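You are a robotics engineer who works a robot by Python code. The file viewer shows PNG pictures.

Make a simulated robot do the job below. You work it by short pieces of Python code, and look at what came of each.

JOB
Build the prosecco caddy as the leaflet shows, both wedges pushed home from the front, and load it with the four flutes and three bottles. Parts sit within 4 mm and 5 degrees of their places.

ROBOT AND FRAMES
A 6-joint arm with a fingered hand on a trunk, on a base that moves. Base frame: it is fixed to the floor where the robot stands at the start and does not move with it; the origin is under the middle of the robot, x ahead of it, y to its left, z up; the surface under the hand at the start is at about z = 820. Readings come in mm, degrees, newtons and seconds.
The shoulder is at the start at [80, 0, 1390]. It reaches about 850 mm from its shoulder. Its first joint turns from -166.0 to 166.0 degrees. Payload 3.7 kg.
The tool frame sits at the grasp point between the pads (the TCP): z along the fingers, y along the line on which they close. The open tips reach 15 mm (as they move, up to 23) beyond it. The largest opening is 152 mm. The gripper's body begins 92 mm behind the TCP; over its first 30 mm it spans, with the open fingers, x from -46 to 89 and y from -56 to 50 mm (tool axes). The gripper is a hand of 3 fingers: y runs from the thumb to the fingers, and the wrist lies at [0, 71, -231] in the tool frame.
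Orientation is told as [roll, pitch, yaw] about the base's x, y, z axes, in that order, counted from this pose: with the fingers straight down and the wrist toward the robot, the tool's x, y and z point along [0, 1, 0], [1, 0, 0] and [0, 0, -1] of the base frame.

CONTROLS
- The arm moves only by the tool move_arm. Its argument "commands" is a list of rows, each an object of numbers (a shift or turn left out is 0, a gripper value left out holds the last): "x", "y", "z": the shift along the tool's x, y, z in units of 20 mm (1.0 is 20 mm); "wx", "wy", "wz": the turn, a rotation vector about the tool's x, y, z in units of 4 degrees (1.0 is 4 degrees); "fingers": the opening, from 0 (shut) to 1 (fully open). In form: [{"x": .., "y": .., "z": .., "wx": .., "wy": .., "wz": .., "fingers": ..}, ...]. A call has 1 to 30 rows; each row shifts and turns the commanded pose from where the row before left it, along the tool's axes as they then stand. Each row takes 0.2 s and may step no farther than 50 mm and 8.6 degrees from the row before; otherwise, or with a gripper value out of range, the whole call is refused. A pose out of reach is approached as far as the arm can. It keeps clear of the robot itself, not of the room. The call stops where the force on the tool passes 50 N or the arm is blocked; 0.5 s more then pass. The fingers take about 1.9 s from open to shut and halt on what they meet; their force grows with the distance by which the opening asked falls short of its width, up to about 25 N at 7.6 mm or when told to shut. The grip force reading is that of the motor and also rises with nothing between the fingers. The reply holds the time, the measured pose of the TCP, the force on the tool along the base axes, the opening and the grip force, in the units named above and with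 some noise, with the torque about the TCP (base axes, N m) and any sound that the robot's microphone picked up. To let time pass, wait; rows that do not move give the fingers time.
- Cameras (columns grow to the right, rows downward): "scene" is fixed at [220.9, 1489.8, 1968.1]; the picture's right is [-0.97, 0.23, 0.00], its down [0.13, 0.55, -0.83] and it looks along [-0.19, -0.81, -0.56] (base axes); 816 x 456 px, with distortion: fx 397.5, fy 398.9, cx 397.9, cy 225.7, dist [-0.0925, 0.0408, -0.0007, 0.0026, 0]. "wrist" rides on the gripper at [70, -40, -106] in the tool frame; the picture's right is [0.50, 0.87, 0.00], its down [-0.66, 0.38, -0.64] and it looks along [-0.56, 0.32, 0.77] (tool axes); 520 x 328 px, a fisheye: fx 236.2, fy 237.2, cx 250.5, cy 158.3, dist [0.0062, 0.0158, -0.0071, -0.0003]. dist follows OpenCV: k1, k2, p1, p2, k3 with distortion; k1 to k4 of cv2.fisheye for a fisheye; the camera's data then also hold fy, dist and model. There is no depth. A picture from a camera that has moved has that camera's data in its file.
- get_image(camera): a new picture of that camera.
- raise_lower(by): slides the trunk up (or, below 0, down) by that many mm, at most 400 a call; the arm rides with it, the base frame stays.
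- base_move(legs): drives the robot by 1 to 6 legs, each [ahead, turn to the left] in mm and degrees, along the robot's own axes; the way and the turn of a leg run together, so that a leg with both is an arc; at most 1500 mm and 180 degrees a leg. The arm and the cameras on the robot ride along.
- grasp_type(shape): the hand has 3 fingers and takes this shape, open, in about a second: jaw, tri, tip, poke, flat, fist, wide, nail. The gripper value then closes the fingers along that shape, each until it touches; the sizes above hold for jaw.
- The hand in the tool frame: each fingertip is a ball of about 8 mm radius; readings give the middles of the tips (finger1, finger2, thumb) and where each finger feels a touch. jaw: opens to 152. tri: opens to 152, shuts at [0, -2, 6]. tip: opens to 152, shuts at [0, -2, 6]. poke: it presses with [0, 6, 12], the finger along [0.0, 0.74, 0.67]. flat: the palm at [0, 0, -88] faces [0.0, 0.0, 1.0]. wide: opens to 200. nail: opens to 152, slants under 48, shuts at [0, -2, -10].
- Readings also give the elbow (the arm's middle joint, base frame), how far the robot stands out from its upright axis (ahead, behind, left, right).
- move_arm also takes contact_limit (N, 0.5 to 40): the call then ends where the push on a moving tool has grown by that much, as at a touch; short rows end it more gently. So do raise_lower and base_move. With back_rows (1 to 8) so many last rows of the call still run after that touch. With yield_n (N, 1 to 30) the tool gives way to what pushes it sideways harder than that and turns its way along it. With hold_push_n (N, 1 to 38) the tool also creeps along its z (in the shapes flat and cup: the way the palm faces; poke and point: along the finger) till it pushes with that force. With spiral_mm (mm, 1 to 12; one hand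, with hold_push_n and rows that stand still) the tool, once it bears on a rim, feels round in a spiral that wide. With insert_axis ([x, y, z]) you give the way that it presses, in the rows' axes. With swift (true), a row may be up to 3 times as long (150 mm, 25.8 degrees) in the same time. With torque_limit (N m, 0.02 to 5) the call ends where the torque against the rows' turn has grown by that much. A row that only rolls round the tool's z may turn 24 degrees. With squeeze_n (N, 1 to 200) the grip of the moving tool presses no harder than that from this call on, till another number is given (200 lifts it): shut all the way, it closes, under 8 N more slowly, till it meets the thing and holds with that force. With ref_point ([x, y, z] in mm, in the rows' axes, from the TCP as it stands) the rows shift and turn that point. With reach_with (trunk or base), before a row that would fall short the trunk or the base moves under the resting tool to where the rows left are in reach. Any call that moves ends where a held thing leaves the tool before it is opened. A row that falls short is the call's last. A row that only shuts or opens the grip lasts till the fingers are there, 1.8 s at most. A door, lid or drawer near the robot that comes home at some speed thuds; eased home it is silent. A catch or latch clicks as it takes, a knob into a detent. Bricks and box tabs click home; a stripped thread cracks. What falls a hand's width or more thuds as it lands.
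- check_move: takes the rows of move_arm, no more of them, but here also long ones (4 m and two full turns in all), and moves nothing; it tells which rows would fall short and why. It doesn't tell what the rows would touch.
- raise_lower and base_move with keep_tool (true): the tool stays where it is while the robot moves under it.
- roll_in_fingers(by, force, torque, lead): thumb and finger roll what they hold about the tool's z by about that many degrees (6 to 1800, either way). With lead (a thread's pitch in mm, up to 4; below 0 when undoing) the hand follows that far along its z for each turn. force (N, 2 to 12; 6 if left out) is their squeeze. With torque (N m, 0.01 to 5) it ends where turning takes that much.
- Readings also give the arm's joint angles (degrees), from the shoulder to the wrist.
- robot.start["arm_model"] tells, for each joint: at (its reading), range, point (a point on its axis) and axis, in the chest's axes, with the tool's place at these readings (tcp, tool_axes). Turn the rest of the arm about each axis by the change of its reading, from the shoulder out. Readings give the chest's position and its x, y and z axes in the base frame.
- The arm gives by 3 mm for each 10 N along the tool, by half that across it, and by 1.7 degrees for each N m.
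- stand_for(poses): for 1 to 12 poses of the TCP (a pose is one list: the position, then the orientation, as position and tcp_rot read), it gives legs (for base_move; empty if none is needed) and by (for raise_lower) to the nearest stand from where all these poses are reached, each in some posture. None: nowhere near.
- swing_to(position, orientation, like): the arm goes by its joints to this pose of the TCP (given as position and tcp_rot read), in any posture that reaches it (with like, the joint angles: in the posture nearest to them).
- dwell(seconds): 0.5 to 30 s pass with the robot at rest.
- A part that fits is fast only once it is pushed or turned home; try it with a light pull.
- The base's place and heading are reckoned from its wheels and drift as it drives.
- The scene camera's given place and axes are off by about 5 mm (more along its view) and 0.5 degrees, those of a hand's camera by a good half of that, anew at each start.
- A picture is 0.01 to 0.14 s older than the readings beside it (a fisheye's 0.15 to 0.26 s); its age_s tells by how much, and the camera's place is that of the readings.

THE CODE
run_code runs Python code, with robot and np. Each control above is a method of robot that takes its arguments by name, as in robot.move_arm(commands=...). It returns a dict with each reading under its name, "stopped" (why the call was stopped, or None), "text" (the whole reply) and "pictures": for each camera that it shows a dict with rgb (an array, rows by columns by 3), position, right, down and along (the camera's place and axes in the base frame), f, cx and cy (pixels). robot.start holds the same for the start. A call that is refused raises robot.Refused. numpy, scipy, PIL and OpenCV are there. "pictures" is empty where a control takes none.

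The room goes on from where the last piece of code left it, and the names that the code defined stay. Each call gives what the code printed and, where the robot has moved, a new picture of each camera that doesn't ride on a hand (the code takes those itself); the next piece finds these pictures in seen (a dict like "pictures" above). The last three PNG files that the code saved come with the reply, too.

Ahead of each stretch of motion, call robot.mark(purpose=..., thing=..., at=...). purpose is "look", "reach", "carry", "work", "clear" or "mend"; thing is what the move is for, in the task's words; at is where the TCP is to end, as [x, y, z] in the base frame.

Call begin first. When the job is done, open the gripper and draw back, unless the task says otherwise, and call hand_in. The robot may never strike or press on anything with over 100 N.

Request:
begin()

```text
The code runs in /workdir/runs/start0.
time_s: 0.0
position: [272.3, -533.3, 1047.8]
tcp_rot: [0.1, 0.0, -0.1]
wrist_force: [0.3, 0.1, -1.0]
ft_torque: [-0.01, 0.03, 0.05]
width: 151.8
grip_force: 0.2
shape: jaw
fingertips: [[72.6, 42.5, 5.7], [-72.4, 42.6, 6.5], [0.2, -84.1, 5.9]]
joint angles: [63.7, 68.5, 0.0, 25.0, -37.6, -109.3, -71.5]
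elbow: [224.8, -293.9, 1296.4]
trunk travel left (down, up): [-750.0, 90.0]
robot x, y, heading: [3.7, -0.8, 0.0]
stands out: [401.0, 268.0, 304.0, 618.0]
chest position: [-1.0, -0.3, 1389.2]
chest axes: [[1.0, 0.0, 0.0], [0.0, 1.0, 0.0002], [0.0, -0.0002, 1.0]]
at 0 s; pictures: scene
```

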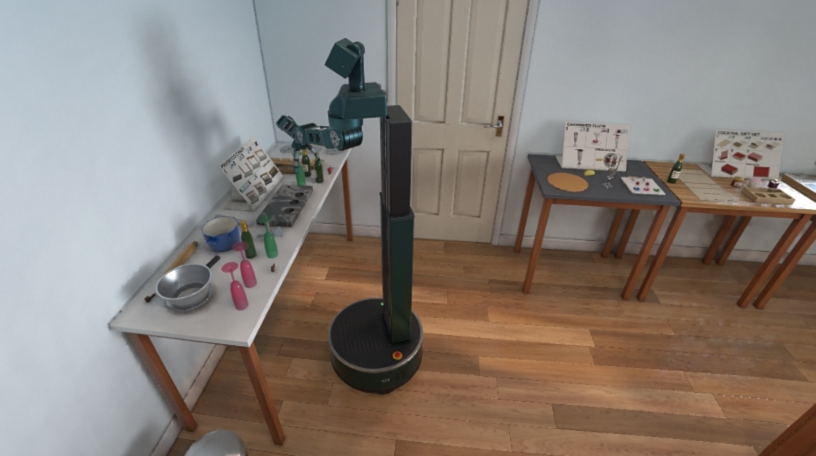

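```python
from PIL import Image
import cv2, os, json
print(robot.start.keys())
print(robot.start['arm_model'])
print(robot.start['text'])
s=robot.get_image(camera='scene')
print(s.keys())
sp=s['pictures']['scene']
print({k:v for k,v in sp.items() if k!='rgb'})
Image.fromarray(sp['rgb']).crop((100,100,380,350)).resize((1400,1250),Image.LANCZOS).save('s.png')
w=robot.get_image(camera='wrist')
wp=w['pictures']['wrist']
print({k:v for k,v in wp.items() if k!='rgb'})
Image.fromarray(wp['rgb']).resize((1560,984),Image.LANCZOS).save('w.png')
```

```text
dict_keys(['stopped', 'text', 'time_s', 'position', 'tcp_rot', 'wrist_force', 'ft_torque', 'width', 'grip_force', 'shape', 'fingertips', 'joint angles', 'elbow', 'trunk travel left (down, up)', 'robot x, y, heading', 'stands out', 'chest position', 'chest axes', 'pictures', 'arm_model'])
{'at': [63.75, 68.53, 0.0, 24.98, -37.62, -109.31, -71.52], 'range': [[-164.0, 164.0], [-66.0, 124.0], [0.0, 0.0], [2.0, 147.0], [-164.0, 164.0], [-115.0, 55.0], [-172.0, 172.0]], 'point': [[80.0, 0.3, 98.3], [80.0, 0.3, 0.1], [122.1, -85.2, -37.4], [226.2, -296.1, -92.2], [264.1, -373.0, -122.0], [342.7, -532.3, -111.1], [297.7, -532.3, -164.7]], 'axis': [[0.0, -0.0002, -1.0], [-0.8969, -0.4423, 0.0001], [0.0, 0.0, 0.0], [-0.8969, -0.4423, 0.0001], [0.4415, -0.8952, 0.0614], [-0.7269, -0.3167, 0.6094], [-0.6424, 0.0, -0.7663]], 'slides': [False, False, False, False, False, False, False], 'tcp': [272.1, -532.4, -341.7], 'tool_axes': [[0.0003, 1.0, -0.0003], [1.0, -0.0003, 0.0005], [0.0005, -0.0003, -1.0]]}
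time_s: 0.0
position: [272.3, -533.3, 1047.8]
tcp_rot: [0.1, 0.0, -0.1]
wrist_force: [0.3, 0.1, -1.0]
ft_torque: [-0.01, 0.03, 0.05]
width: 151.8
grip_force: 0.2
shape: jaw
fingertips: [[72.6, 42.5, 5.7], [-72.4, 42.6, 6.5], [0.2, -84.1, 5.9]]
joint angles: [63.7, 68.5, 0.0, 25.0, -37.6, -109.3, -71.5]
elbow: [224.8, -293.9, 1296.4]
trunk travel left (down, up): [-750.0, 90.0]
robot x, y, heading: [3.7, -0.8, 0.0]
stands out: [401.0, 268.0, 304.0, 618.0]
chest position: [-1.0, -0.3, 1389.2]
chest axes: [[1.0, 0.0, 0.0], [0.0, 1.0, 0.0002], [0.0, -0.0002, 1.0]]
dict_keys(['stopped', 'text', 'taken', 'pictures'])
{'position': array([ 220.9, 1489.8, 1968.1]), 'right': array([-0.9742,  0.2258,  0.    ]), 'down': array([ 0.1268,  0.5472, -0.8274]), 'along': array([-0.1868, -0.806 , -0.5617]), 'f': 397.5, 'cx': 397.9, 'cy': 225.7, 'fy': 398.9, 'dist': array([-0.0925,  0.0408, -0.0007,  0.0026,  0.    ]), 'model': 'radial', 'age_s': 0.041}
{'position': array([ 232. , -462.5, 1154.3]), 'right': array([0.8657, 0.5007, 0.0016]), 'down': array([ 0.3823, -0.6631,  0.6437]), 'along': array([ 0.3233, -0.5566, -0.7653]), 'f': 236.2, 'cx': 250.5, 'cy': 158.3, 'fy': 237.2, 'dist': array([ 0.0062,  0.0158, -0.0071, -0.0003]), 'model': 'fisheye', 'age_s': 0.208}
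at 0 s; pictures: s.png, w.png
```

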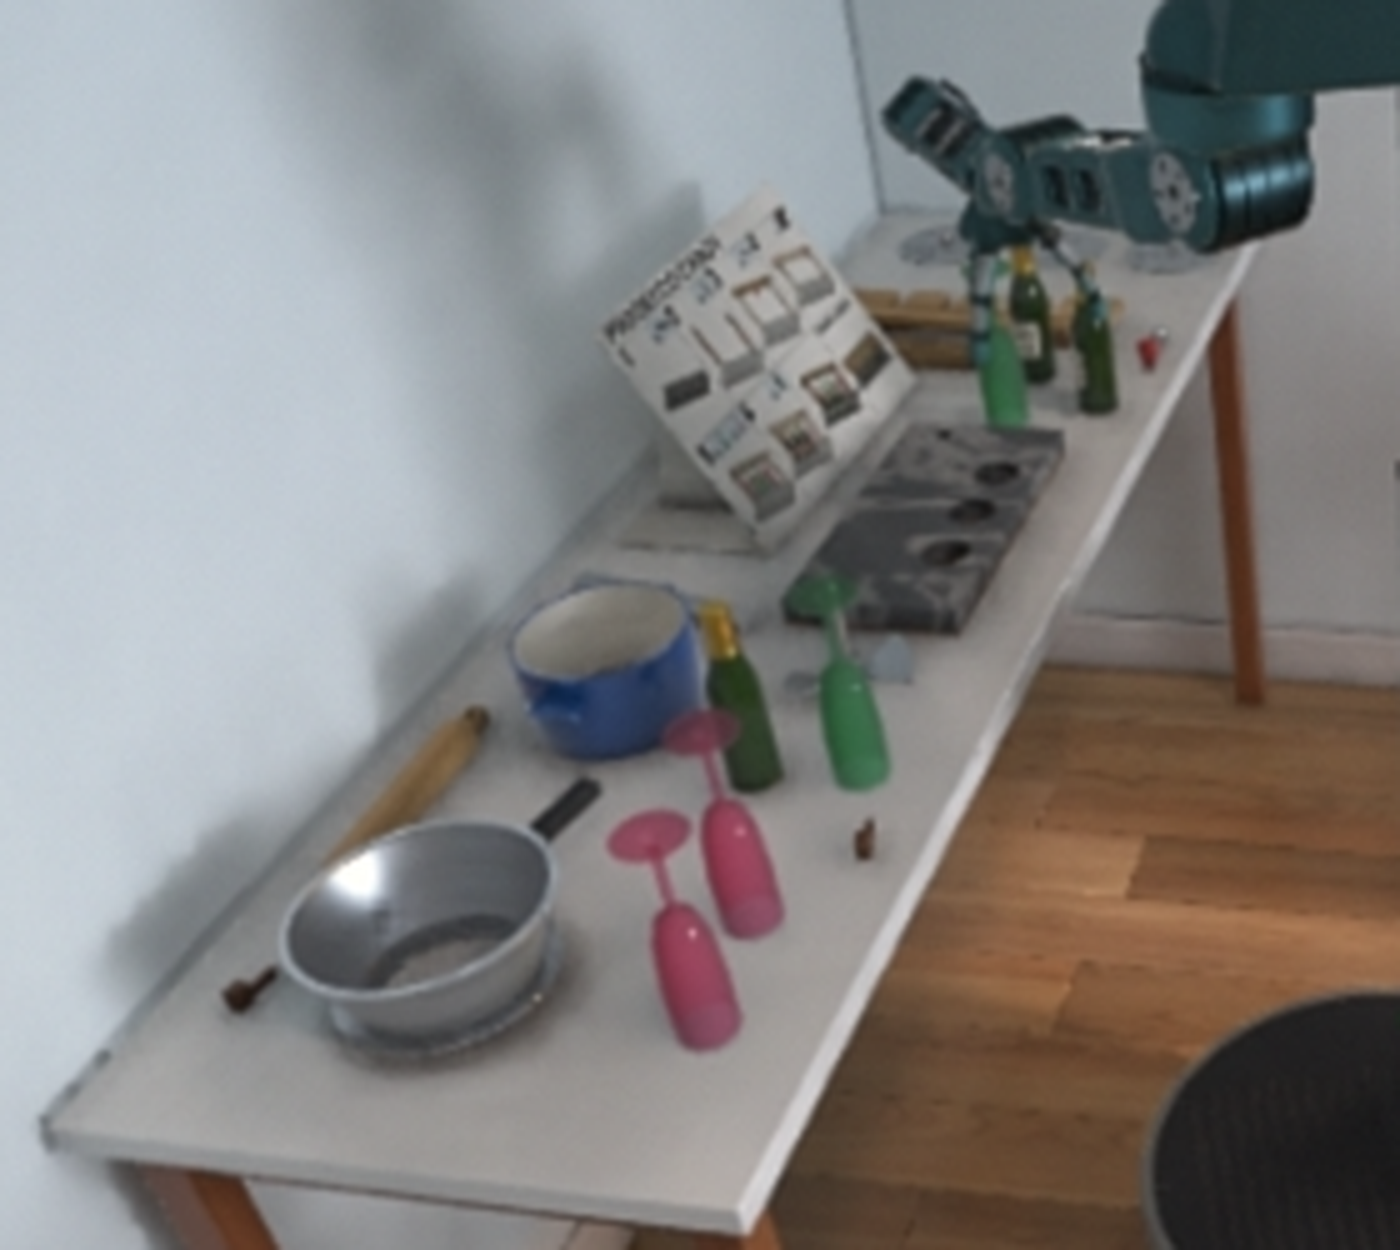

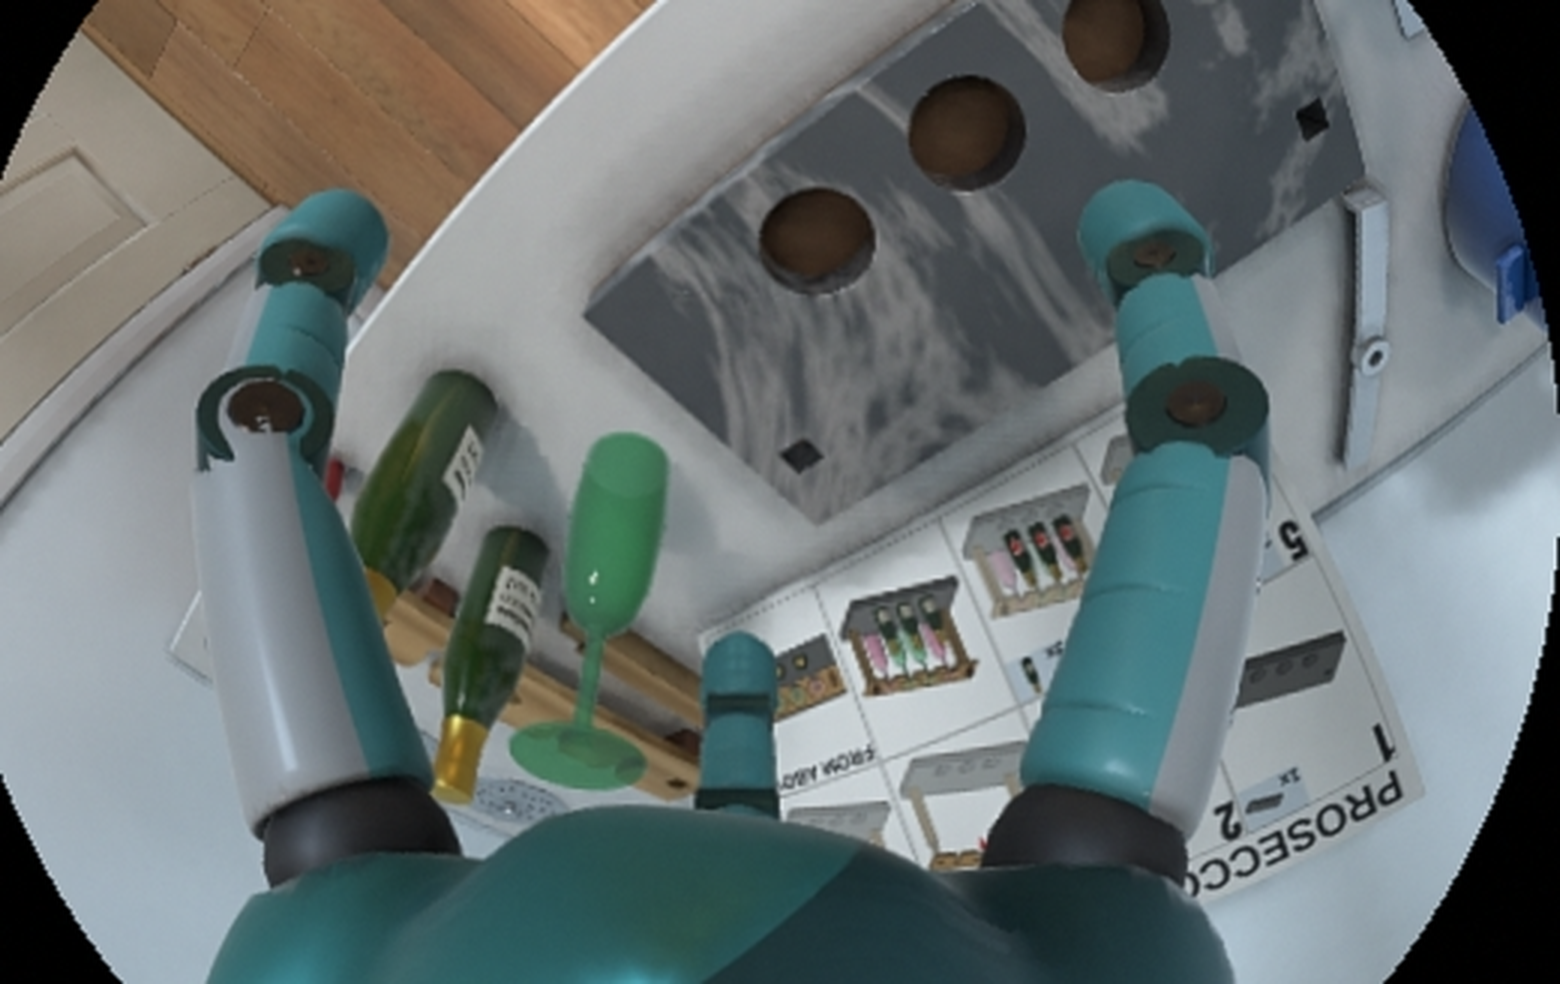

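```python
from scipy.spatial.transform import Rotation as Rot
import pickle
def camR(p): 
    R=np.array([p['right'],p['down'],p['along']],float)
    u,s_,vt=np.linalg.svd(R); return u@vt
def proj(p,P):
    P=np.asarray(P,float); sh=P.shape[:-1]; P=P.reshape(-1,3)
    c=(P-np.array(p['position']))@camR(p).T
    d=p['dist']
    if p['model']=='fisheye':
        r=np.hypot(c[:,0],c[:,1]); th=np.arctan2(r,c[:,2])
        td=th*(1+d[0]*th**2+d[1]*th**4+d[2]*th**6+d[3]*th**8)
        td=np.where(th>1.6,10,td)
        x=c[:,0]/np.maximum(r,1e-9)*td; y=c[:,1]/np.maximum(r,1e-9)*td
    else:
        x0=c[:,0]/c[:,2]; y0=c[:,1]/c[:,2]; r2=x0**2+y0**2
        k=1+d[0]*r2+d[1]*r2**2+d[4]*r2**3
        x=x0*k+2*d[2]*x0*y0+d[3]*(r2+2*x0**2); y=y0*k+d[2]*(r2+2*y0**2)+2*d[3]*x0*y0
        x=np.where(c[:,2]<=0,100,x)
    return np.stack([p['f']*x+p['cx'],p['fy']*y+p['cy']],-1).reshape(*sh,2)
def ray(p,uv):
    uv=np.asarray(uv,float).reshape(-1,2)
    x=(uv[:,0]-p['cx'])/p['f']; y=(uv[:,1]-p['cy'])/p['fy']; d=p['dist']
    if p['model']=='fisheye':
        td=np.hypot(x,y); th=td.copy()
        for i in range(30):
            f=th*(1+d[0]*th**2+d[1]*th**4+d[2]*th**6+d[3]*th**8)-td
            df=1+3*d[0]*th**2+5*d[1]*th**4+7*d[2]*th**6+9*d[3]*th**8
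            th-=f/df
        s_=np.sin(th)/np.maximum(td,1e-9)
        c=np.stack([x*s_,y*s_,np.cos(th)],-1)
    else:
        K=np.array([[p['f'],0,p['cx']],[0,p['fy'],p['cy']],[0,0,1]])
        n=cv2.undistortPointsIter(uv.reshape(-1,1,2),K,np.array(d,float),None,None,(3,100,1e-10)).reshape(-1,2)
        c=np.c_[n,np.ones(len(n))]; c/=np.linalg.norm(c,axis=1)[:,None]
    return c@camR(p)
def onz(p,uv,z):
    r=ray(p,uv); o=np.array(p['position'])
    return o+r*((z-o[2])/r[:,2])[:,None]
def tri(*obs):
    A=np.zeros((3,3)); b=np.zeros(3); L=[]
    for p,uv in obs:
        r=ray(p,uv)[0]; o=np.array(p['position']); M=np.eye(3)-np.outer(r,r); A+=M; b+=M@o; L.append((M,o))
    X=np.linalg.solve(A,b)
    return X.round(1),[round(float(np.linalg.norm(M@(X-o))),1) for M,o in L]
def grab(cam,n=6):
    ps=[robot.get_image(camera=cam)['pictures'][cam] for i in range(n)]
    p=dict(ps[-1]); p['rgb']=np.mean([q['rgb'].astype(float) for q in ps],0).round().astype(np.uint8)
    for k in ['position','right','down','along']: p[k]=np.mean([q[k] for q in ps],0)
    return p
def plane_view(p,o,ex,ey,w,h,res):
    u,v=np.meshgrid(np.arange(int(w/res))*res,np.arange(int(h/res))*res)
    P=np.array(o,float)+u[...,None]*np.array(ex,float)+v[...,None]*np.array(ey,float)
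    m=proj(p,P).astype(np.float32)
    return cv2.remap(p['rgb'],m[...,0],m[...,1],cv2.INTER_CUBIC)
def topview(p,z,x0,x1,y0,y1,res=1.0,step=50):
    # picture up = +x, left=+y
    im=plane_view(p,[x1,y1,z],[0,-1,0],[-1,0,0],y1-y0,x1-x0,res).copy()
    for x in np.arange(np.ceil(x0/step)*step,x1,step):
        r=int(round((x1-x)/res)); cv2.line(im,(0,r),(12,r),(255,255,0),1); cv2.putText(im,str(int(x)),(14,r+4),0,0.4,(255,255,0),1)
        for y in np.arange(np.ceil(y0/step)*step,y1,step):
            c=int(round((y1-y)/res)); cv2.drawMarker(im,(c,r),(255,0,0),cv2.MARKER_CROSS,5,1)
    for y in np.arange(np.ceil(y0/step)*step,y1,step):
        c=int(round((y1-y)/res)); cv2.line(im,(c,0),(c,12),(255,255,0),1); cv2.putText(im,str(int(y)),(c-15,24),0,0.4,(255,255,0),1)
    return im
def save(im,n): Image.fromarray(im).save(n)
def crop(p,u0,v0,u1,v1,k=6,step=10,gamma=1.0):
    im=cv2.resize(p['rgb'][v0:v1,u0:u1],None,fx=k,fy=k,interpolation=cv2.INTER_CUBIC)
    if gamma!=1: im=(255*(im/255.)**gamma).astype(np.uint8)
    for u in range(int(np.ceil(u0/step))*step,u1,step):
        c=int((u-u0+0.5)*k); cv2.line(im,(c,0),(c,8),(255,255,0),1); cv2.putText(im,str(u),(c-12,20),0,0.38,(255,255,0),1)
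    for v in range(int(np.ceil(v0/step))*step,v1,step):
        r=int((v-v0+0.5)*k); cv2.line(im,(0,r),(8,r),(255,255,0),1); cv2.putText(im,str(v),(10,r+4),0,0.38,(255,255,0),1)
        for u in range(int(np.ceil(u0/step))*step,u1,step):
            c=int((u-u0+0.5)*k); cv2.circle(im,(c,r),1,(255,0,0),-1)
    return im
S0=grab('scene',16); W0=grab('wrist',12)
save(topview(S0,820,100,1000,-1700,500,1.5,100),'a.png')
save(topview(W0,820,100,900,-1200,0,0.8,100),'b.png')
save(crop(S0,200,125,360,245,9),'c.png')
```

```text
at 0 s; pictures: a.png, b.png, c.png
```

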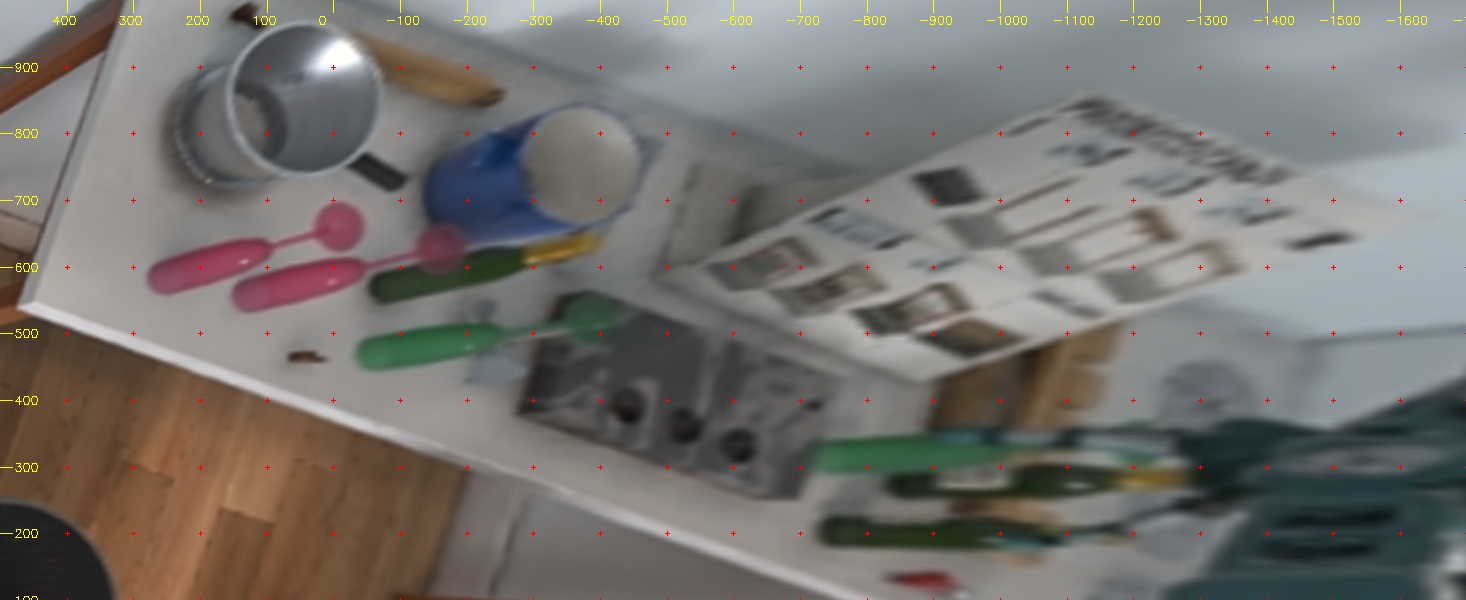

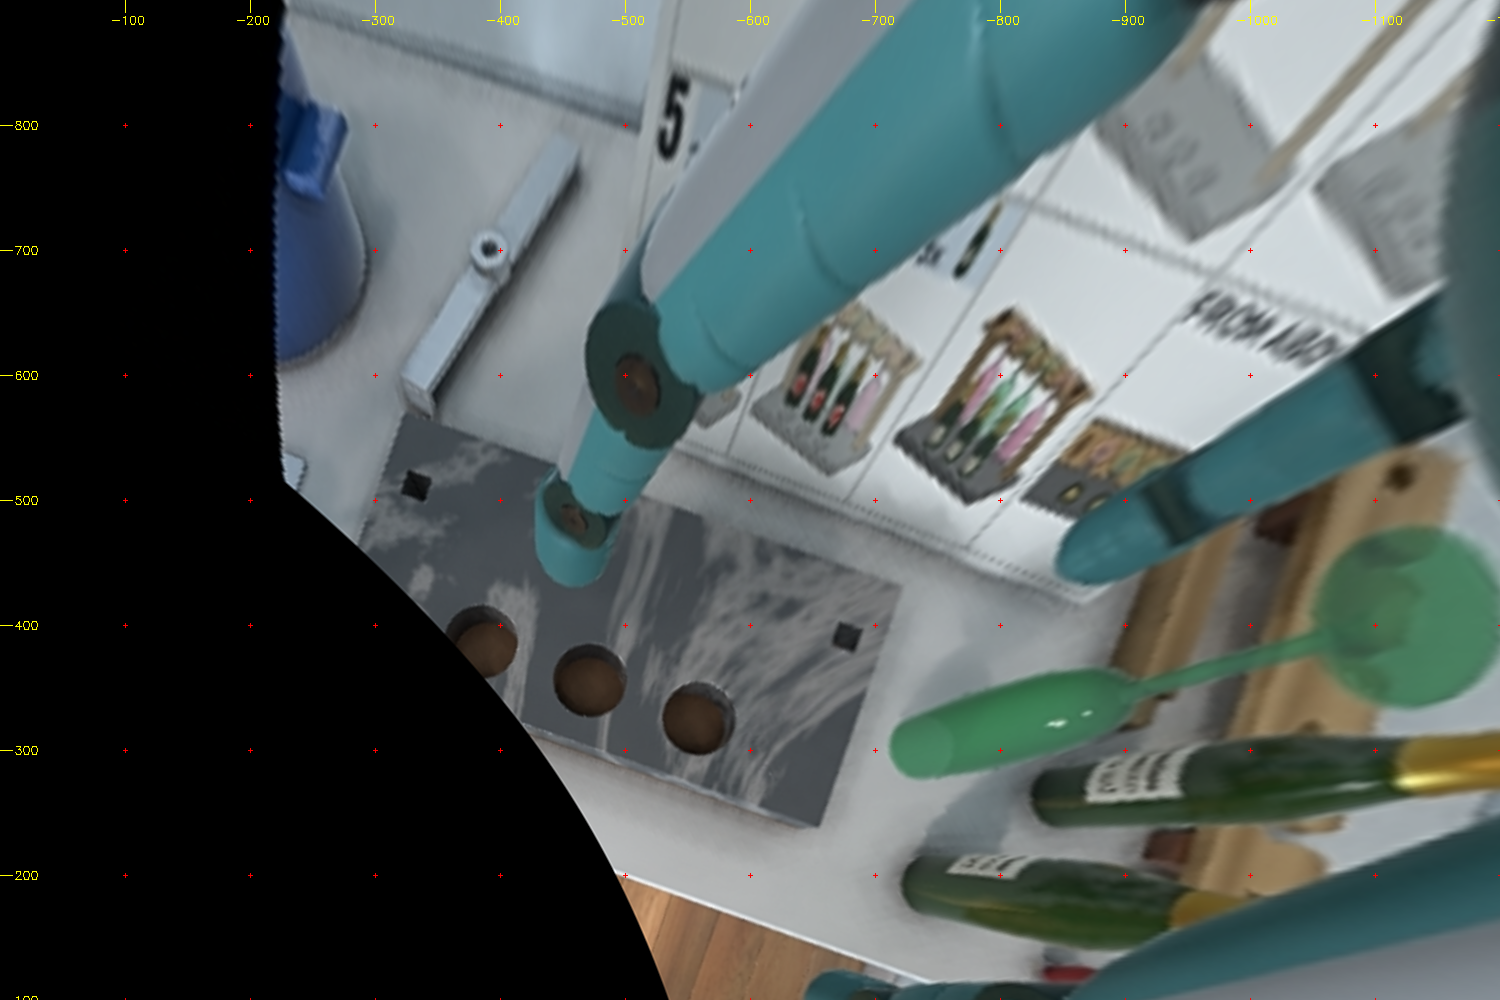

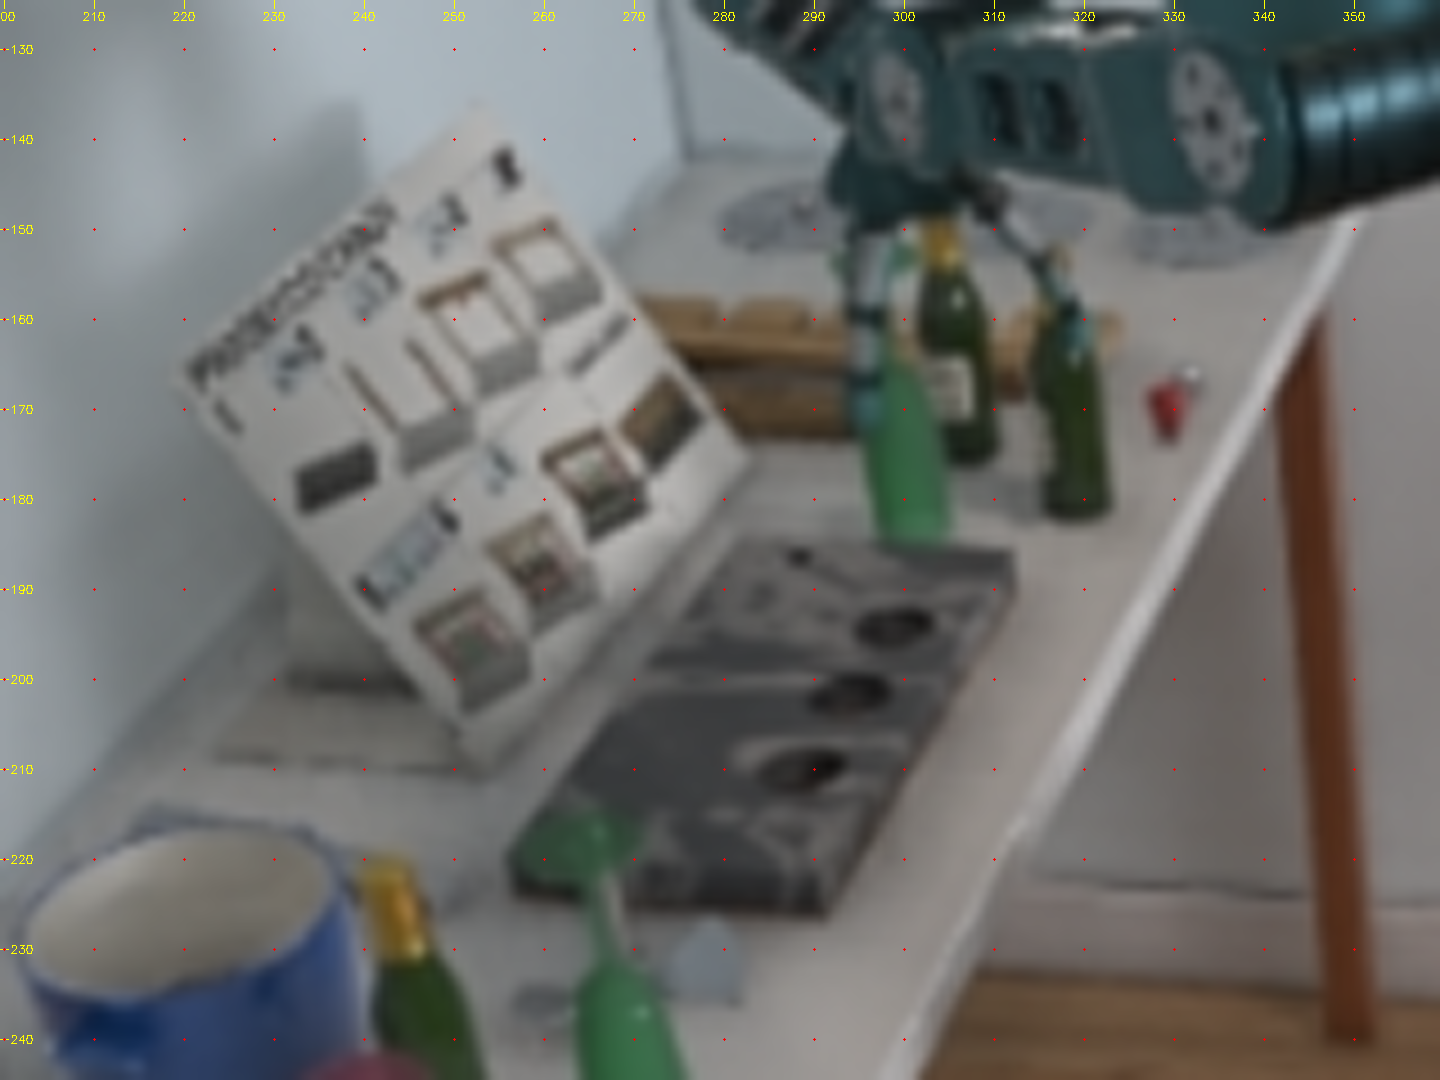

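```python
AM=robot.start['arm_model']
Q0=np.array(AM['at']); PT=np.array(AM['point']); AX=np.array(AM['axis']); RNG=np.array(AM['range'])
T0=np.eye(4); T0[:3,:3]=np.array(AM['tool_axes']).T; T0[:3,3]=AM['tcp']
IDX=[0,1,3,4,5,6]
def rotm(a,th):
    a=a/np.linalg.norm(a); K=np.array([[0,-a[2],a[1]],[a[2],0,-a[0]],[-a[1],a[0],0]])
    return np.eye(3)+np.sin(th)*K+(1-np.cos(th))*K@K
def fk(q,full=False):
    T=np.eye(4); pts=[]; axs=[]
    for i in IDX:
        pts.append(T[:3,:3]@PT[i]+T[:3,3]); axs.append(T[:3,:3]@AX[i])
        R=rotm(AX[i],np.radians(q[i]-Q0[i])); M=np.eye(4); M[:3,:3]=R; M[:3,3]=PT[i]-R@PT[i]
        T=T@M
    T=T@T0
    return (T,np.array(pts),np.array(axs)) if full else T
RB=np.array([[0,1,0],[1,0,0],[0,0,-1.]]).T
def rpy2R(r): return Rot.from_euler('xyz',r,degrees=True).as_matrix()@RB
def R2rpy(R): return Rot.from_matrix(R@RB.T).as_euler('xyz',degrees=True)
def ik(Tt,q,it=60):
    q=np.array(q,float)
    for k in range(it):
        T,p,a=fk(q,True)
        e=np.r_[Tt[:3,3]-T[:3,3],200*Rot.from_matrix(Tt[:3,:3]@T[:3,:3].T).as_rotvec()]
        if np.linalg.norm(e)<0.05: break
        J=np.r_[np.cross(a,T[:3,3]-p).T,200*a.T]
        dq=J.T@np.linalg.solve(J@J.T+25*np.eye(6),e)
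        m=np.abs(dq).max()
        if m>0.4: dq*=0.4/m
        q[IDX]+=np.degrees(dq); q=np.clip(q,RNG[:,0],RNG[:,1])
    return q,np.linalg.norm(e)
def mkT(p,R):
    T=np.eye(4); T[:3,:3]=R; T[:3,3]=p; return T
def chestT(r): return mkT(r['chest position'],np.array(r['chest axes']).T)
T,p,a=fk(np.zeros(7),True); print(T.round(2)); print(p.round(1)); print(a.round(2))
print('leaflet TL',tri((S0,(219,167)),(W0,(473,265))))
print('leaflet BR',tri((S0,(283,175.5)),(W0,(233,211))))
print('board FR',tri((S0,(312,186)),(W0,(194.5,104.5))))
print('board BR',tri((S0,(281,184.5)),(W0,(273,174))))
print('socket R',tri((S0,(288,186.5)),(W0,(266.5,151.5))))
print('pocket R',tri((S0,(299,194.3)),(W0,(272,80))))
print('pocket M',tri((S0,(294,201.5)),(W0,(322,44))))
print('bottle top',tri((S0,(304,149)),(W0,(150,263))))
print('flute foot',tri((S0,(297,153.5)),(W0,(192,251))))
save(crop(S0,300,20,460,400,3,20),'a.png')
save(crop(S0,110,200,300,340,7,10),'b.png')
save(crop(W0,80,100,300,300,6,10),'c.png')
```

```text
[[ 0.0000e+00  7.7000e-01  6.4000e-01  1.7406e+02]
 [ 1.0000e+00  0.0000e+00 -0.0000e+00  8.0000e-02]
 [-0.0000e+00  6.4000e-01 -7.7000e-01 -8.2504e+02]
 [ 0.0000e+00  0.0000e+00  0.0000e+00  1.0000e+00]]
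[[ 8.000e+01  3.000e-01  9.830e+01]
 [ 8.000e+01  3.000e-01  1.000e-01]
 [ 1.150e+02  3.000e-01 -3.413e+02]
 [ 8.000e+01  2.000e-01 -4.250e+02]
 [ 8.000e+01  2.000e-01 -6.030e+02]
 [ 8.000e+01  2.000e-01 -6.729e+02]]
[[ 0. -0. -1.]
 [-0. -1.  0.]
 [-0. -1.  0.]
 [-0. -0. -1.]
 [ 0. -1.  0.]
 [-0. -0. -1.]]
leaflet TL (array([ 716.4, -534.4, 1076.3]), [0.4, 0.4])
leaflet BR (array([ 423. , -869.6,  819.9]), [4.9, 4.9])
board FR (array([ 244.5, -637.1,  848.6]), [5.6, 5.6])
board BR (array([ 427.9, -708.7,  839.2]), [6.9, 6.9])
socket R (array([ 385.4, -664.9,  844.7]), [6.3, 6.3])
pocket R (array([ 322.7, -550.9,  848.7]), [5.6, 5.6])
pocket M (array([ 350.9, -471.4,  850.3]), [6.4, 6.4])
bottle top (array([ 272.1, -918.8,  972.2]), [4.2, 4.2])
flute foot (array([ 313.4, -769.7, 1001.6]), [4.1, 4.1])
at 0 s; pictures: a.png, b.png, c.png
```

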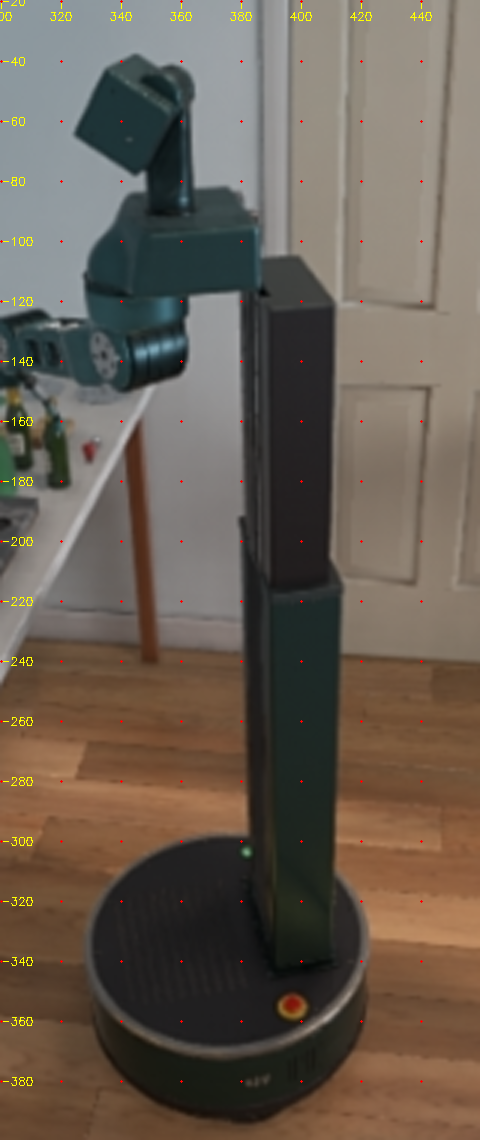

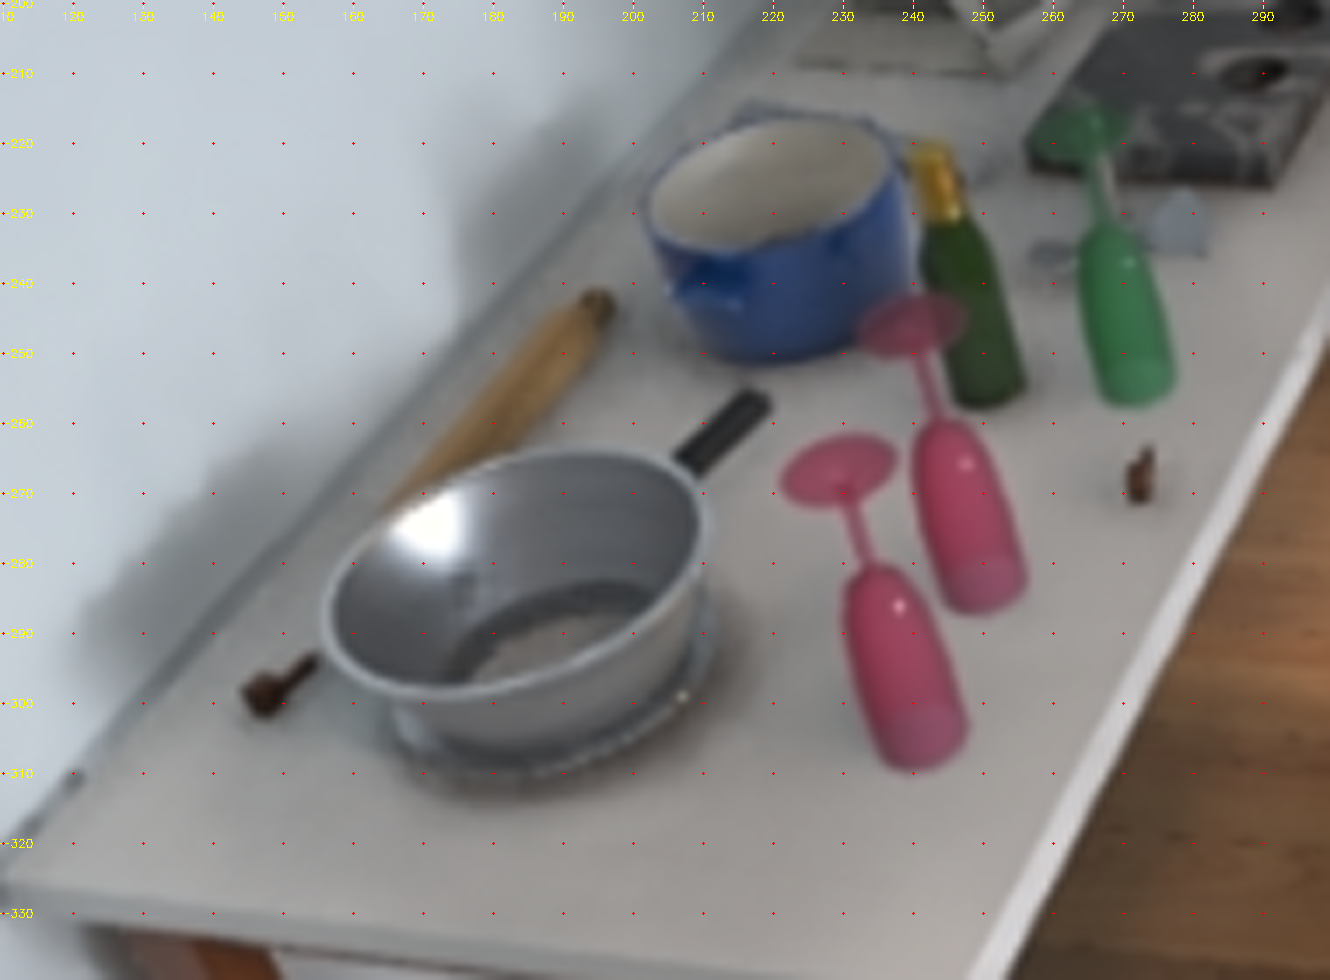

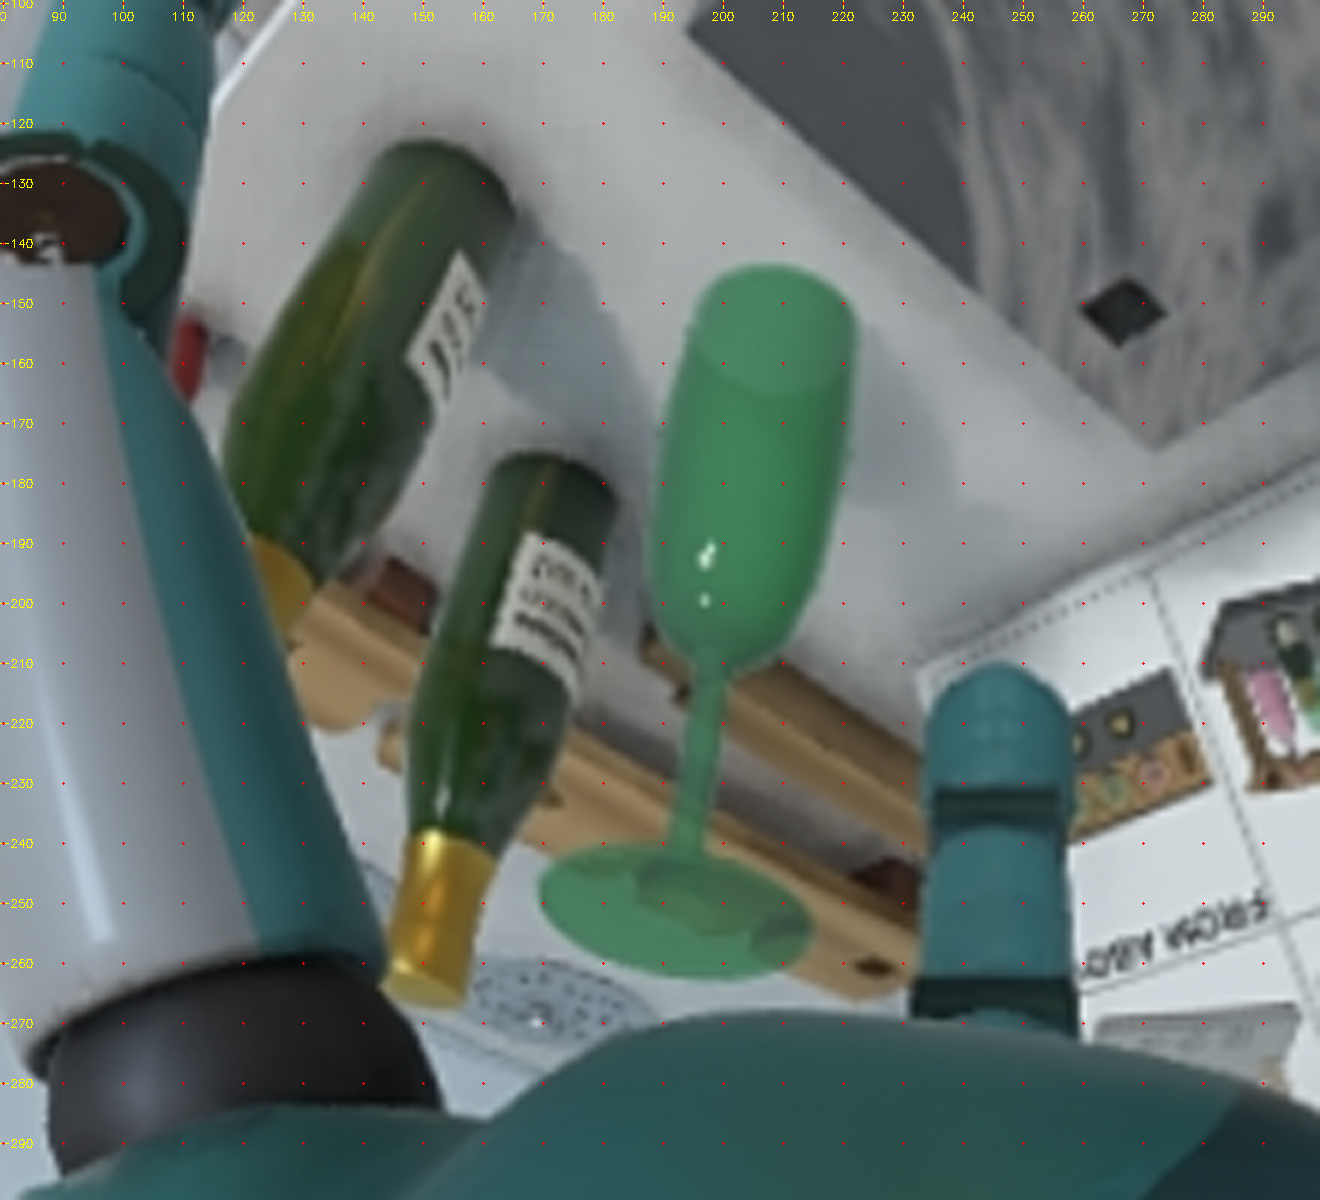

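```python
from scipy.spatial.transform import Slerp
from scipy.interpolate import CubicSpline, PchipInterpolator
YAW=-19.4
def Rz(d): return Rot.from_euler('z',d,degrees=True).as_matrix()
def Ry(d): return Rot.from_euler('y',d,degrees=True).as_matrix()
def Rx(d): return Rot.from_euler('x',d,degrees=True).as_matrix()
TF=mkT([0,0,0],Rz(YAW))      # table frame -> base frame
inv=np.linalg.inv
def t2b(p): return np.asarray(p,float)@TF[:3,:3].T+TF[:3,3]
def b2t(p): return (np.asarray(p,float)-TF[:3,3])@TF[:3,:3]
last=robot.start
def curT(r=None):
    r=r or last
    return mkT(r['position'],rpy2R(r['tcp_rot']))
CAMP=np.array([70,-40,-106.]); 
CAMR=camR(W0)@curT(robot.start)[:3,:3]
print(CAMR.round(3), (inv(curT(robot.start))@np.r_[W0['position'],1]).round(1))
def camat(T):
    R=CAMR@T[:3,:3].T
    p={k:W0[k] for k in ['f','fy','cx','cy','dist','model']}
    p.update(position=T[:3,:3]@CAMP+T[:3,3],right=R[0],down=R[1],along=R[2]); return p
def rows_from(T,Ts,fs=None):
    rows=[]
    for i,Tn in enumerate(Ts):
        D=inv(T)@Tn; w=Rot.from_matrix(D[:3,:3]).as_rotvec(degrees=True)/4; d=D[:3,3]/20
        r=dict(x=float(d[0]),y=float(d[1]),z=float(d[2]),wx=float(w[0]),wy=float(w[1]),wz=float(w[2]))
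        if fs is not None and fs[i] is not None: r['fingers']=float(np.clip(fs[i],0,1))
        rows.append(r); T=Tn
    return rows
def interp(Ta,Tb,s):
    return mkT(Ta[:3,3]*(1-s)+Tb[:3,3]*s, Ta[:3,:3]@Rot.from_rotvec(s*Rot.from_matrix(Ta[:3,:3].T@Tb[:3,:3]).as_rotvec()).as_matrix())
def dist(Ta,Tb): return np.linalg.norm(Ta[:3,3]-Tb[:3,3]), np.degrees(Rot.from_matrix(Ta[:3,:3].T@Tb[:3,:3]).magnitude())
def dense(W,blend=40,N=40):
    # polyline of poses with rounded corners
    out=[W[0]]; start=W[0]
    for i in range(1,len(W)):
        if i<len(W)-1:
            b=blend[i-1] if hasattr(blend,'__len__') else blend
            l0=max(dist(W[i-1],W[i])[0],dist(W[i-1],W[i])[1]*3,1e-6); l1=max(dist(W[i],W[i+1])[0],dist(W[i],W[i+1])[1]*3,1e-6)
            A=interp(W[i],W[i-1],min(0.5,b/l0)); B=interp(W[i],W[i+1],min(0.5,b/l1))
            out+=[interp(start,A,s) for s in np.linspace(0,1,N)[1:]]
            out+=[interp(interp(A,W[i],s),interp(W[i],B,s),s) for s in np.linspace(0,1,N//2)[1:]]
            start=B
        else: out+=[interp(start,W[i],s) for s in np.linspace(0,1,N)[1:]]
    return out
def resample(D,v=35,w=7,ease=True):
    c=np.r_[0,np.cumsum([max(dist(a,b)[0]/v,dist(a,b)[1]/w,1e-9) for a,b in zip(D[:-1],D[1:])])]
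    L=c[-1]
    if ease and L>1.5:
        n=int(np.ceil(L+2)); wt=np.ones(n); wt[0]=0.4; wt[-1]=0.3
        if n>4: wt[1]=0.75; wt[-2]=0.65
    else: n=max(1,int(np.ceil(L))); wt=np.ones(n)
    ss=np.cumsum(wt)/wt.sum()*L
    out=[]
    for s_ in ss:
        j=min(np.searchsorted(c,s_),len(c)-1); j=max(j,1)
        out.append(interp(D[j-1],D[j],np.clip((s_-c[j-1])/(c[j]-c[j-1]),0,1)))
    return out
def follow(Ts,q,C):
    qs=[];es=[]
    for T in Ts:
        q,e=ik(inv(C)@T,q); qs.append(q); es.append(e)
    return np.array(qs),np.array(es)
def status(r):
    print('stopped',r['stopped'],'| t',r.get('time_s'),'| tab',b2t(r['position']).round(1),'rpy',r['tcp_rot'],'F(tab)',(np.array(r['wrist_force'])@TF[:3,:3]).round(1),'w',r['width'],'g',r['grip_force'],'q',r['joint angles'])
    for k in r:
        if k not in robot.start and k not in('taken',): print('  ',k,r[k])
def lookpose(cam_t,target_t,roll,pix=(245,105)):
    c=t2b(cam_t); d=t2b(target_t)-c; d/=np.linalg.norm(d)
    dt=ray(camat(np.eye(4)),pix)[0]
    def fr(z,x):
        x=x-z*(x@z); x/=np.linalg.norm(x); return np.c_[x,np.cross(z,x),z]
    A=fr(dt,CAMR[0]); B=fr(d,np.cross(d,[0,0,1.]))@Rz(roll)
    R=B@A.T
    return mkT(c-R@CAMP,R)
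C=chestT(last); q0=np.array(last['joint angles'])
for roll in range(-180,180,30):
    T=lookpose([540,-370,1105],[771,-370,948],roll)
    Ts=resample(dense([curT(),T])); qs,es=follow(Ts,q0,C)
    print(roll,len(Ts),qs[-1].round(0),es.max().round(1),b2t(T[:3,3]).round(0),b2t((T@[0,71,-231,1])[:3]).round(0),R2rpy(T[:3,:3]).round(0))
```

```text
[[ 0.502  0.865 -0.001]
 [-0.661  0.383 -0.645]
 [-0.557  0.324  0.764]] [  70.9  -40.4 -106.4    1. ]
-180 10 [ 53.  68.   0.  25. -24. -70. -83.] 52.0 [ 661. -368. 1050.] [ 581. -310. 1271.] [-25. -15.  45.]
-150 9 [ 59.  79.   0.   2.  -7. -76. -73.] 67.3 [ 660. -379. 1049.] [ 586. -399. 1278.] [ -8. -34.  20.]
-120 9 [  65.   68.    0.   25.   10. -103.  -62.] 109.2 [ 656. -389. 1043.] [ 565. -479. 1247.] [ 21. -44. -16.]
-90 12 [  70.   63.    0.   25.   26. -112.  -49.] 142.6 [ 650. -393. 1033.] [ 525. -531. 1188.] [ 53. -37. -53.]
-60 16 [  74.   57.    0.   26.   48. -115.  -31.] 148.8 [ 643. -391. 1023.] [ 475. -539. 1115.] [ 72. -19. -79.]
-30 20 [  75.   51.    0.   25.   77. -110.   -9.] 135.9 [ 638. -384. 1016.] [ 430. -502. 1048.] [ 81.   4. -98.]
0 24 [ 74.  45.   0.  25. 104. -92.   8.] 111.8 [ 635. -372. 1012.] [ 401. -430. 1005.] [  82.   29. -114.]
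30 28 [ 68.  41.   0.  25. 126. -72.  15.] 90.7 [ 637. -361. 1014.] [ 396. -341.  999.] [  73.   53. -138.]
60 24 [  61.   29.    0.   43. -164.  -44.   22.] 191.7 [ 641. -351. 1020.] [ 417. -261. 1029.] [ 31.  68. 168.]
90 20 [  51.   27.    0.   68. -112.   -9.  -59.] 0.0 [ 647. -347. 1029.] [ 458. -209. 1089.] [-19.  57. 106.]
120 16 [  47.   36.    0.   69.  -51.  -38. -103.] 0.0 [ 654. -349. 1039.] [ 507. -201. 1162.] [-32.  34.  79.]
150 13 [ 48.  50.   0.  54. -39. -61. -95.] 0.0 [ 659. -356. 1047.] [ 553. -238. 1229.] [-32.   9.  62.]
at 0 s; pictures: none, as the robot has not moved
```

```python
for n,uv,z in [('col top near-front',(389.5,121.5),None),]:
    pass
# column foot and top corners on assumed heights
for z in (230,260,290):
    print(z,onz(S0,[(391,343),(411,341),(383,318),(330,333),(422,335)],z)[:,:2].round(0).tolist())
for z in (1380,1420,1460):
    print(z,onz(S0,[(389.5,121.5),(411,120),(400,105),(386,106)],z)[:,:2].round(0).tolist())
print('edge',b2t(onz(S0,[(252,333),(275,288),(299,242),(320,204),(348,150)],820)).round(0))
print('edge w',b2t(onz(W0,[(117,116),(150,73),(185,33),(218,2)],820)).round(0))
def ori(az,el,roll=0):
    # table frame: fingers toward azimuth az, pitched down by el; roll 0: camera above, thumb on the left
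    R=np.c_[[0,0,1.],[0,-1,0],[1,0,0]]
    return Rz(az)@Ry(el)@R@Rz(roll)
def P(u,v,z,az,el,roll=0): return TF@mkT([u,v,z],ori(az,el,roll))
def basepath(x,y,h,legs,n=12):
    out=[]
    for d,a in legs:
        for i in range(n):
            h2=h+a/n; hm=np.radians((h+h2)/2); x+=d/n*np.cos(hm); y+=d/n*np.sin(hm); h=h2; out.append((x,y,h))
    return out
bp=basepath(0,0,0,[(0,-60.2),(533,-49.2)])
print(b2t([bp[-1][0],bp[-1][1],0]),bp[-1][2]-YAW)
for name,T in [('a',P(560,-330,1080,0,30,0)),('b',P(560,-330,1080,0,20,0)),('c',P(540,-330,1100,0,10,0)),('d',P(560,-330,1080,-20,30,0)),('e',P(540,-300,1100,10,10,0))]:
    Ts=resample(dense([curT(),T])); qs,es=follow(Ts,q0,C)
    print(name,len(Ts),qs[-1].round(0),es.max().round(1))
    q=qs[-1]; 
    for i,(x,y,h) in enumerate(bp):
        q,e=ik(inv(mkT([x,y,1389],Rz(h)))@T,q)
        if i%6==5: print('    ',q.round(0),round(e,1))
```

```text
230 [[-63.0, 95.0], [-173.0, 106.0], [-57.0, -94.0], [256.0, -49.0], [-243.0, 79.0]]
260 [[-58.0, 119.0], [-166.0, 130.0], [-52.0, -67.0], [256.0, -22.0], [-235.0, 104.0]]
290 [[-53.0, 143.0], [-160.0, 154.0], [-47.0, -39.0], [255.0, 5.0], [-227.0, 128.0]]
1380 [[-119.0, -141.0], [-215.0, -138.0], [-217.0, -357.0], [-148.0, -357.0]]
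1420 [[-96.0, -30.0], [-185.0, -27.0], [-187.0, -231.0], [-123.0, -232.0]]
1460 [[-73.0, 81.0], [-155.0, 83.0], [-157.0, -106.0], [-98.0, -106.0]]
edge [[  365.   566.   820.]
 [  365.   320.   820.]
 [  365.    -8.   820.]
 [  360.  -369.   820.]
 [  364. -1122.   820.]]
edge w [[ 356. -659.  820.]
 [ 356. -548.  820.]
 [ 354. -463.  820.]
 [ 355. -400.  820.]]
[ 215.16921917 -469.97033555    0.        ] -89.99999999999994
a 20 [  76.   42.    0.   64.   70. -105.   32.] 25.2
     [  43.   35.    0.   78.   72. -105.   39.] 0.0
     [   9.   31.    0.   84.   71. -102.   43.] 0.0
     [-31.  -8.   0. 140.  66. -97.  63.] 0.0
     [-136.   -7.    0.  140.   -2.  -65.  112.] 0.0
b 20 [  74.   74.    0.   25.  159. -106. -170.] 728.9
     [  42.   76.    0.   25.  148. -107. -168.] 722.8
     [   4.   49.    0.   88.   77.  -98. -172.] 497.0
     [ -46.    6.    0.  147.   53.  -96. -172.] 403.8
     [-148.   -2.    0.  141.  -17.  -66. -172.] 283.5
c 21 [  76.   85.    0.    2.  162. -115. -172.] 715.3
     [  45.   85.    0.    2.  159. -115. -172.] 711.0
     [  10.   42.    0.  100.   86.  -97. -172.] 498.7
     [ -42.   -2.    0.  147.   54.  -86. -172.] 442.7
     [-157.  -10.    0.  140.  -34.  -53. -172.] 253.8
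d 22 [  65.   51.    0.   83.   60.  -92. -172.] 707.0
     [  32.   43.    0.   98.   58.  -94. -172.] 435.9
     [  -4.   40.    0.  102.   54.  -92. -172.] 423.2
     [ -69.    1.    0.  147.   13.  -88. -172.] 336.2
     [-151.    8.    0.  130.  -35.  -78. -172.] 204.5
e 20 [  79.   39.    0.   58.   84. -111.   11.] 41.4
     [  47.   31.    0.   73.   86. -109.   18.] 0.0
     [  12.   27.    0.   79.   86. -105.   21.] 0.0
     [-23. -17.   0. 134.  85. -96.  33.] 0.0
     [-141.  -17.    0.  134.   -1.  -35.   98.] 0.0
at 0 s; pictures: none, as the robot has not moved
```

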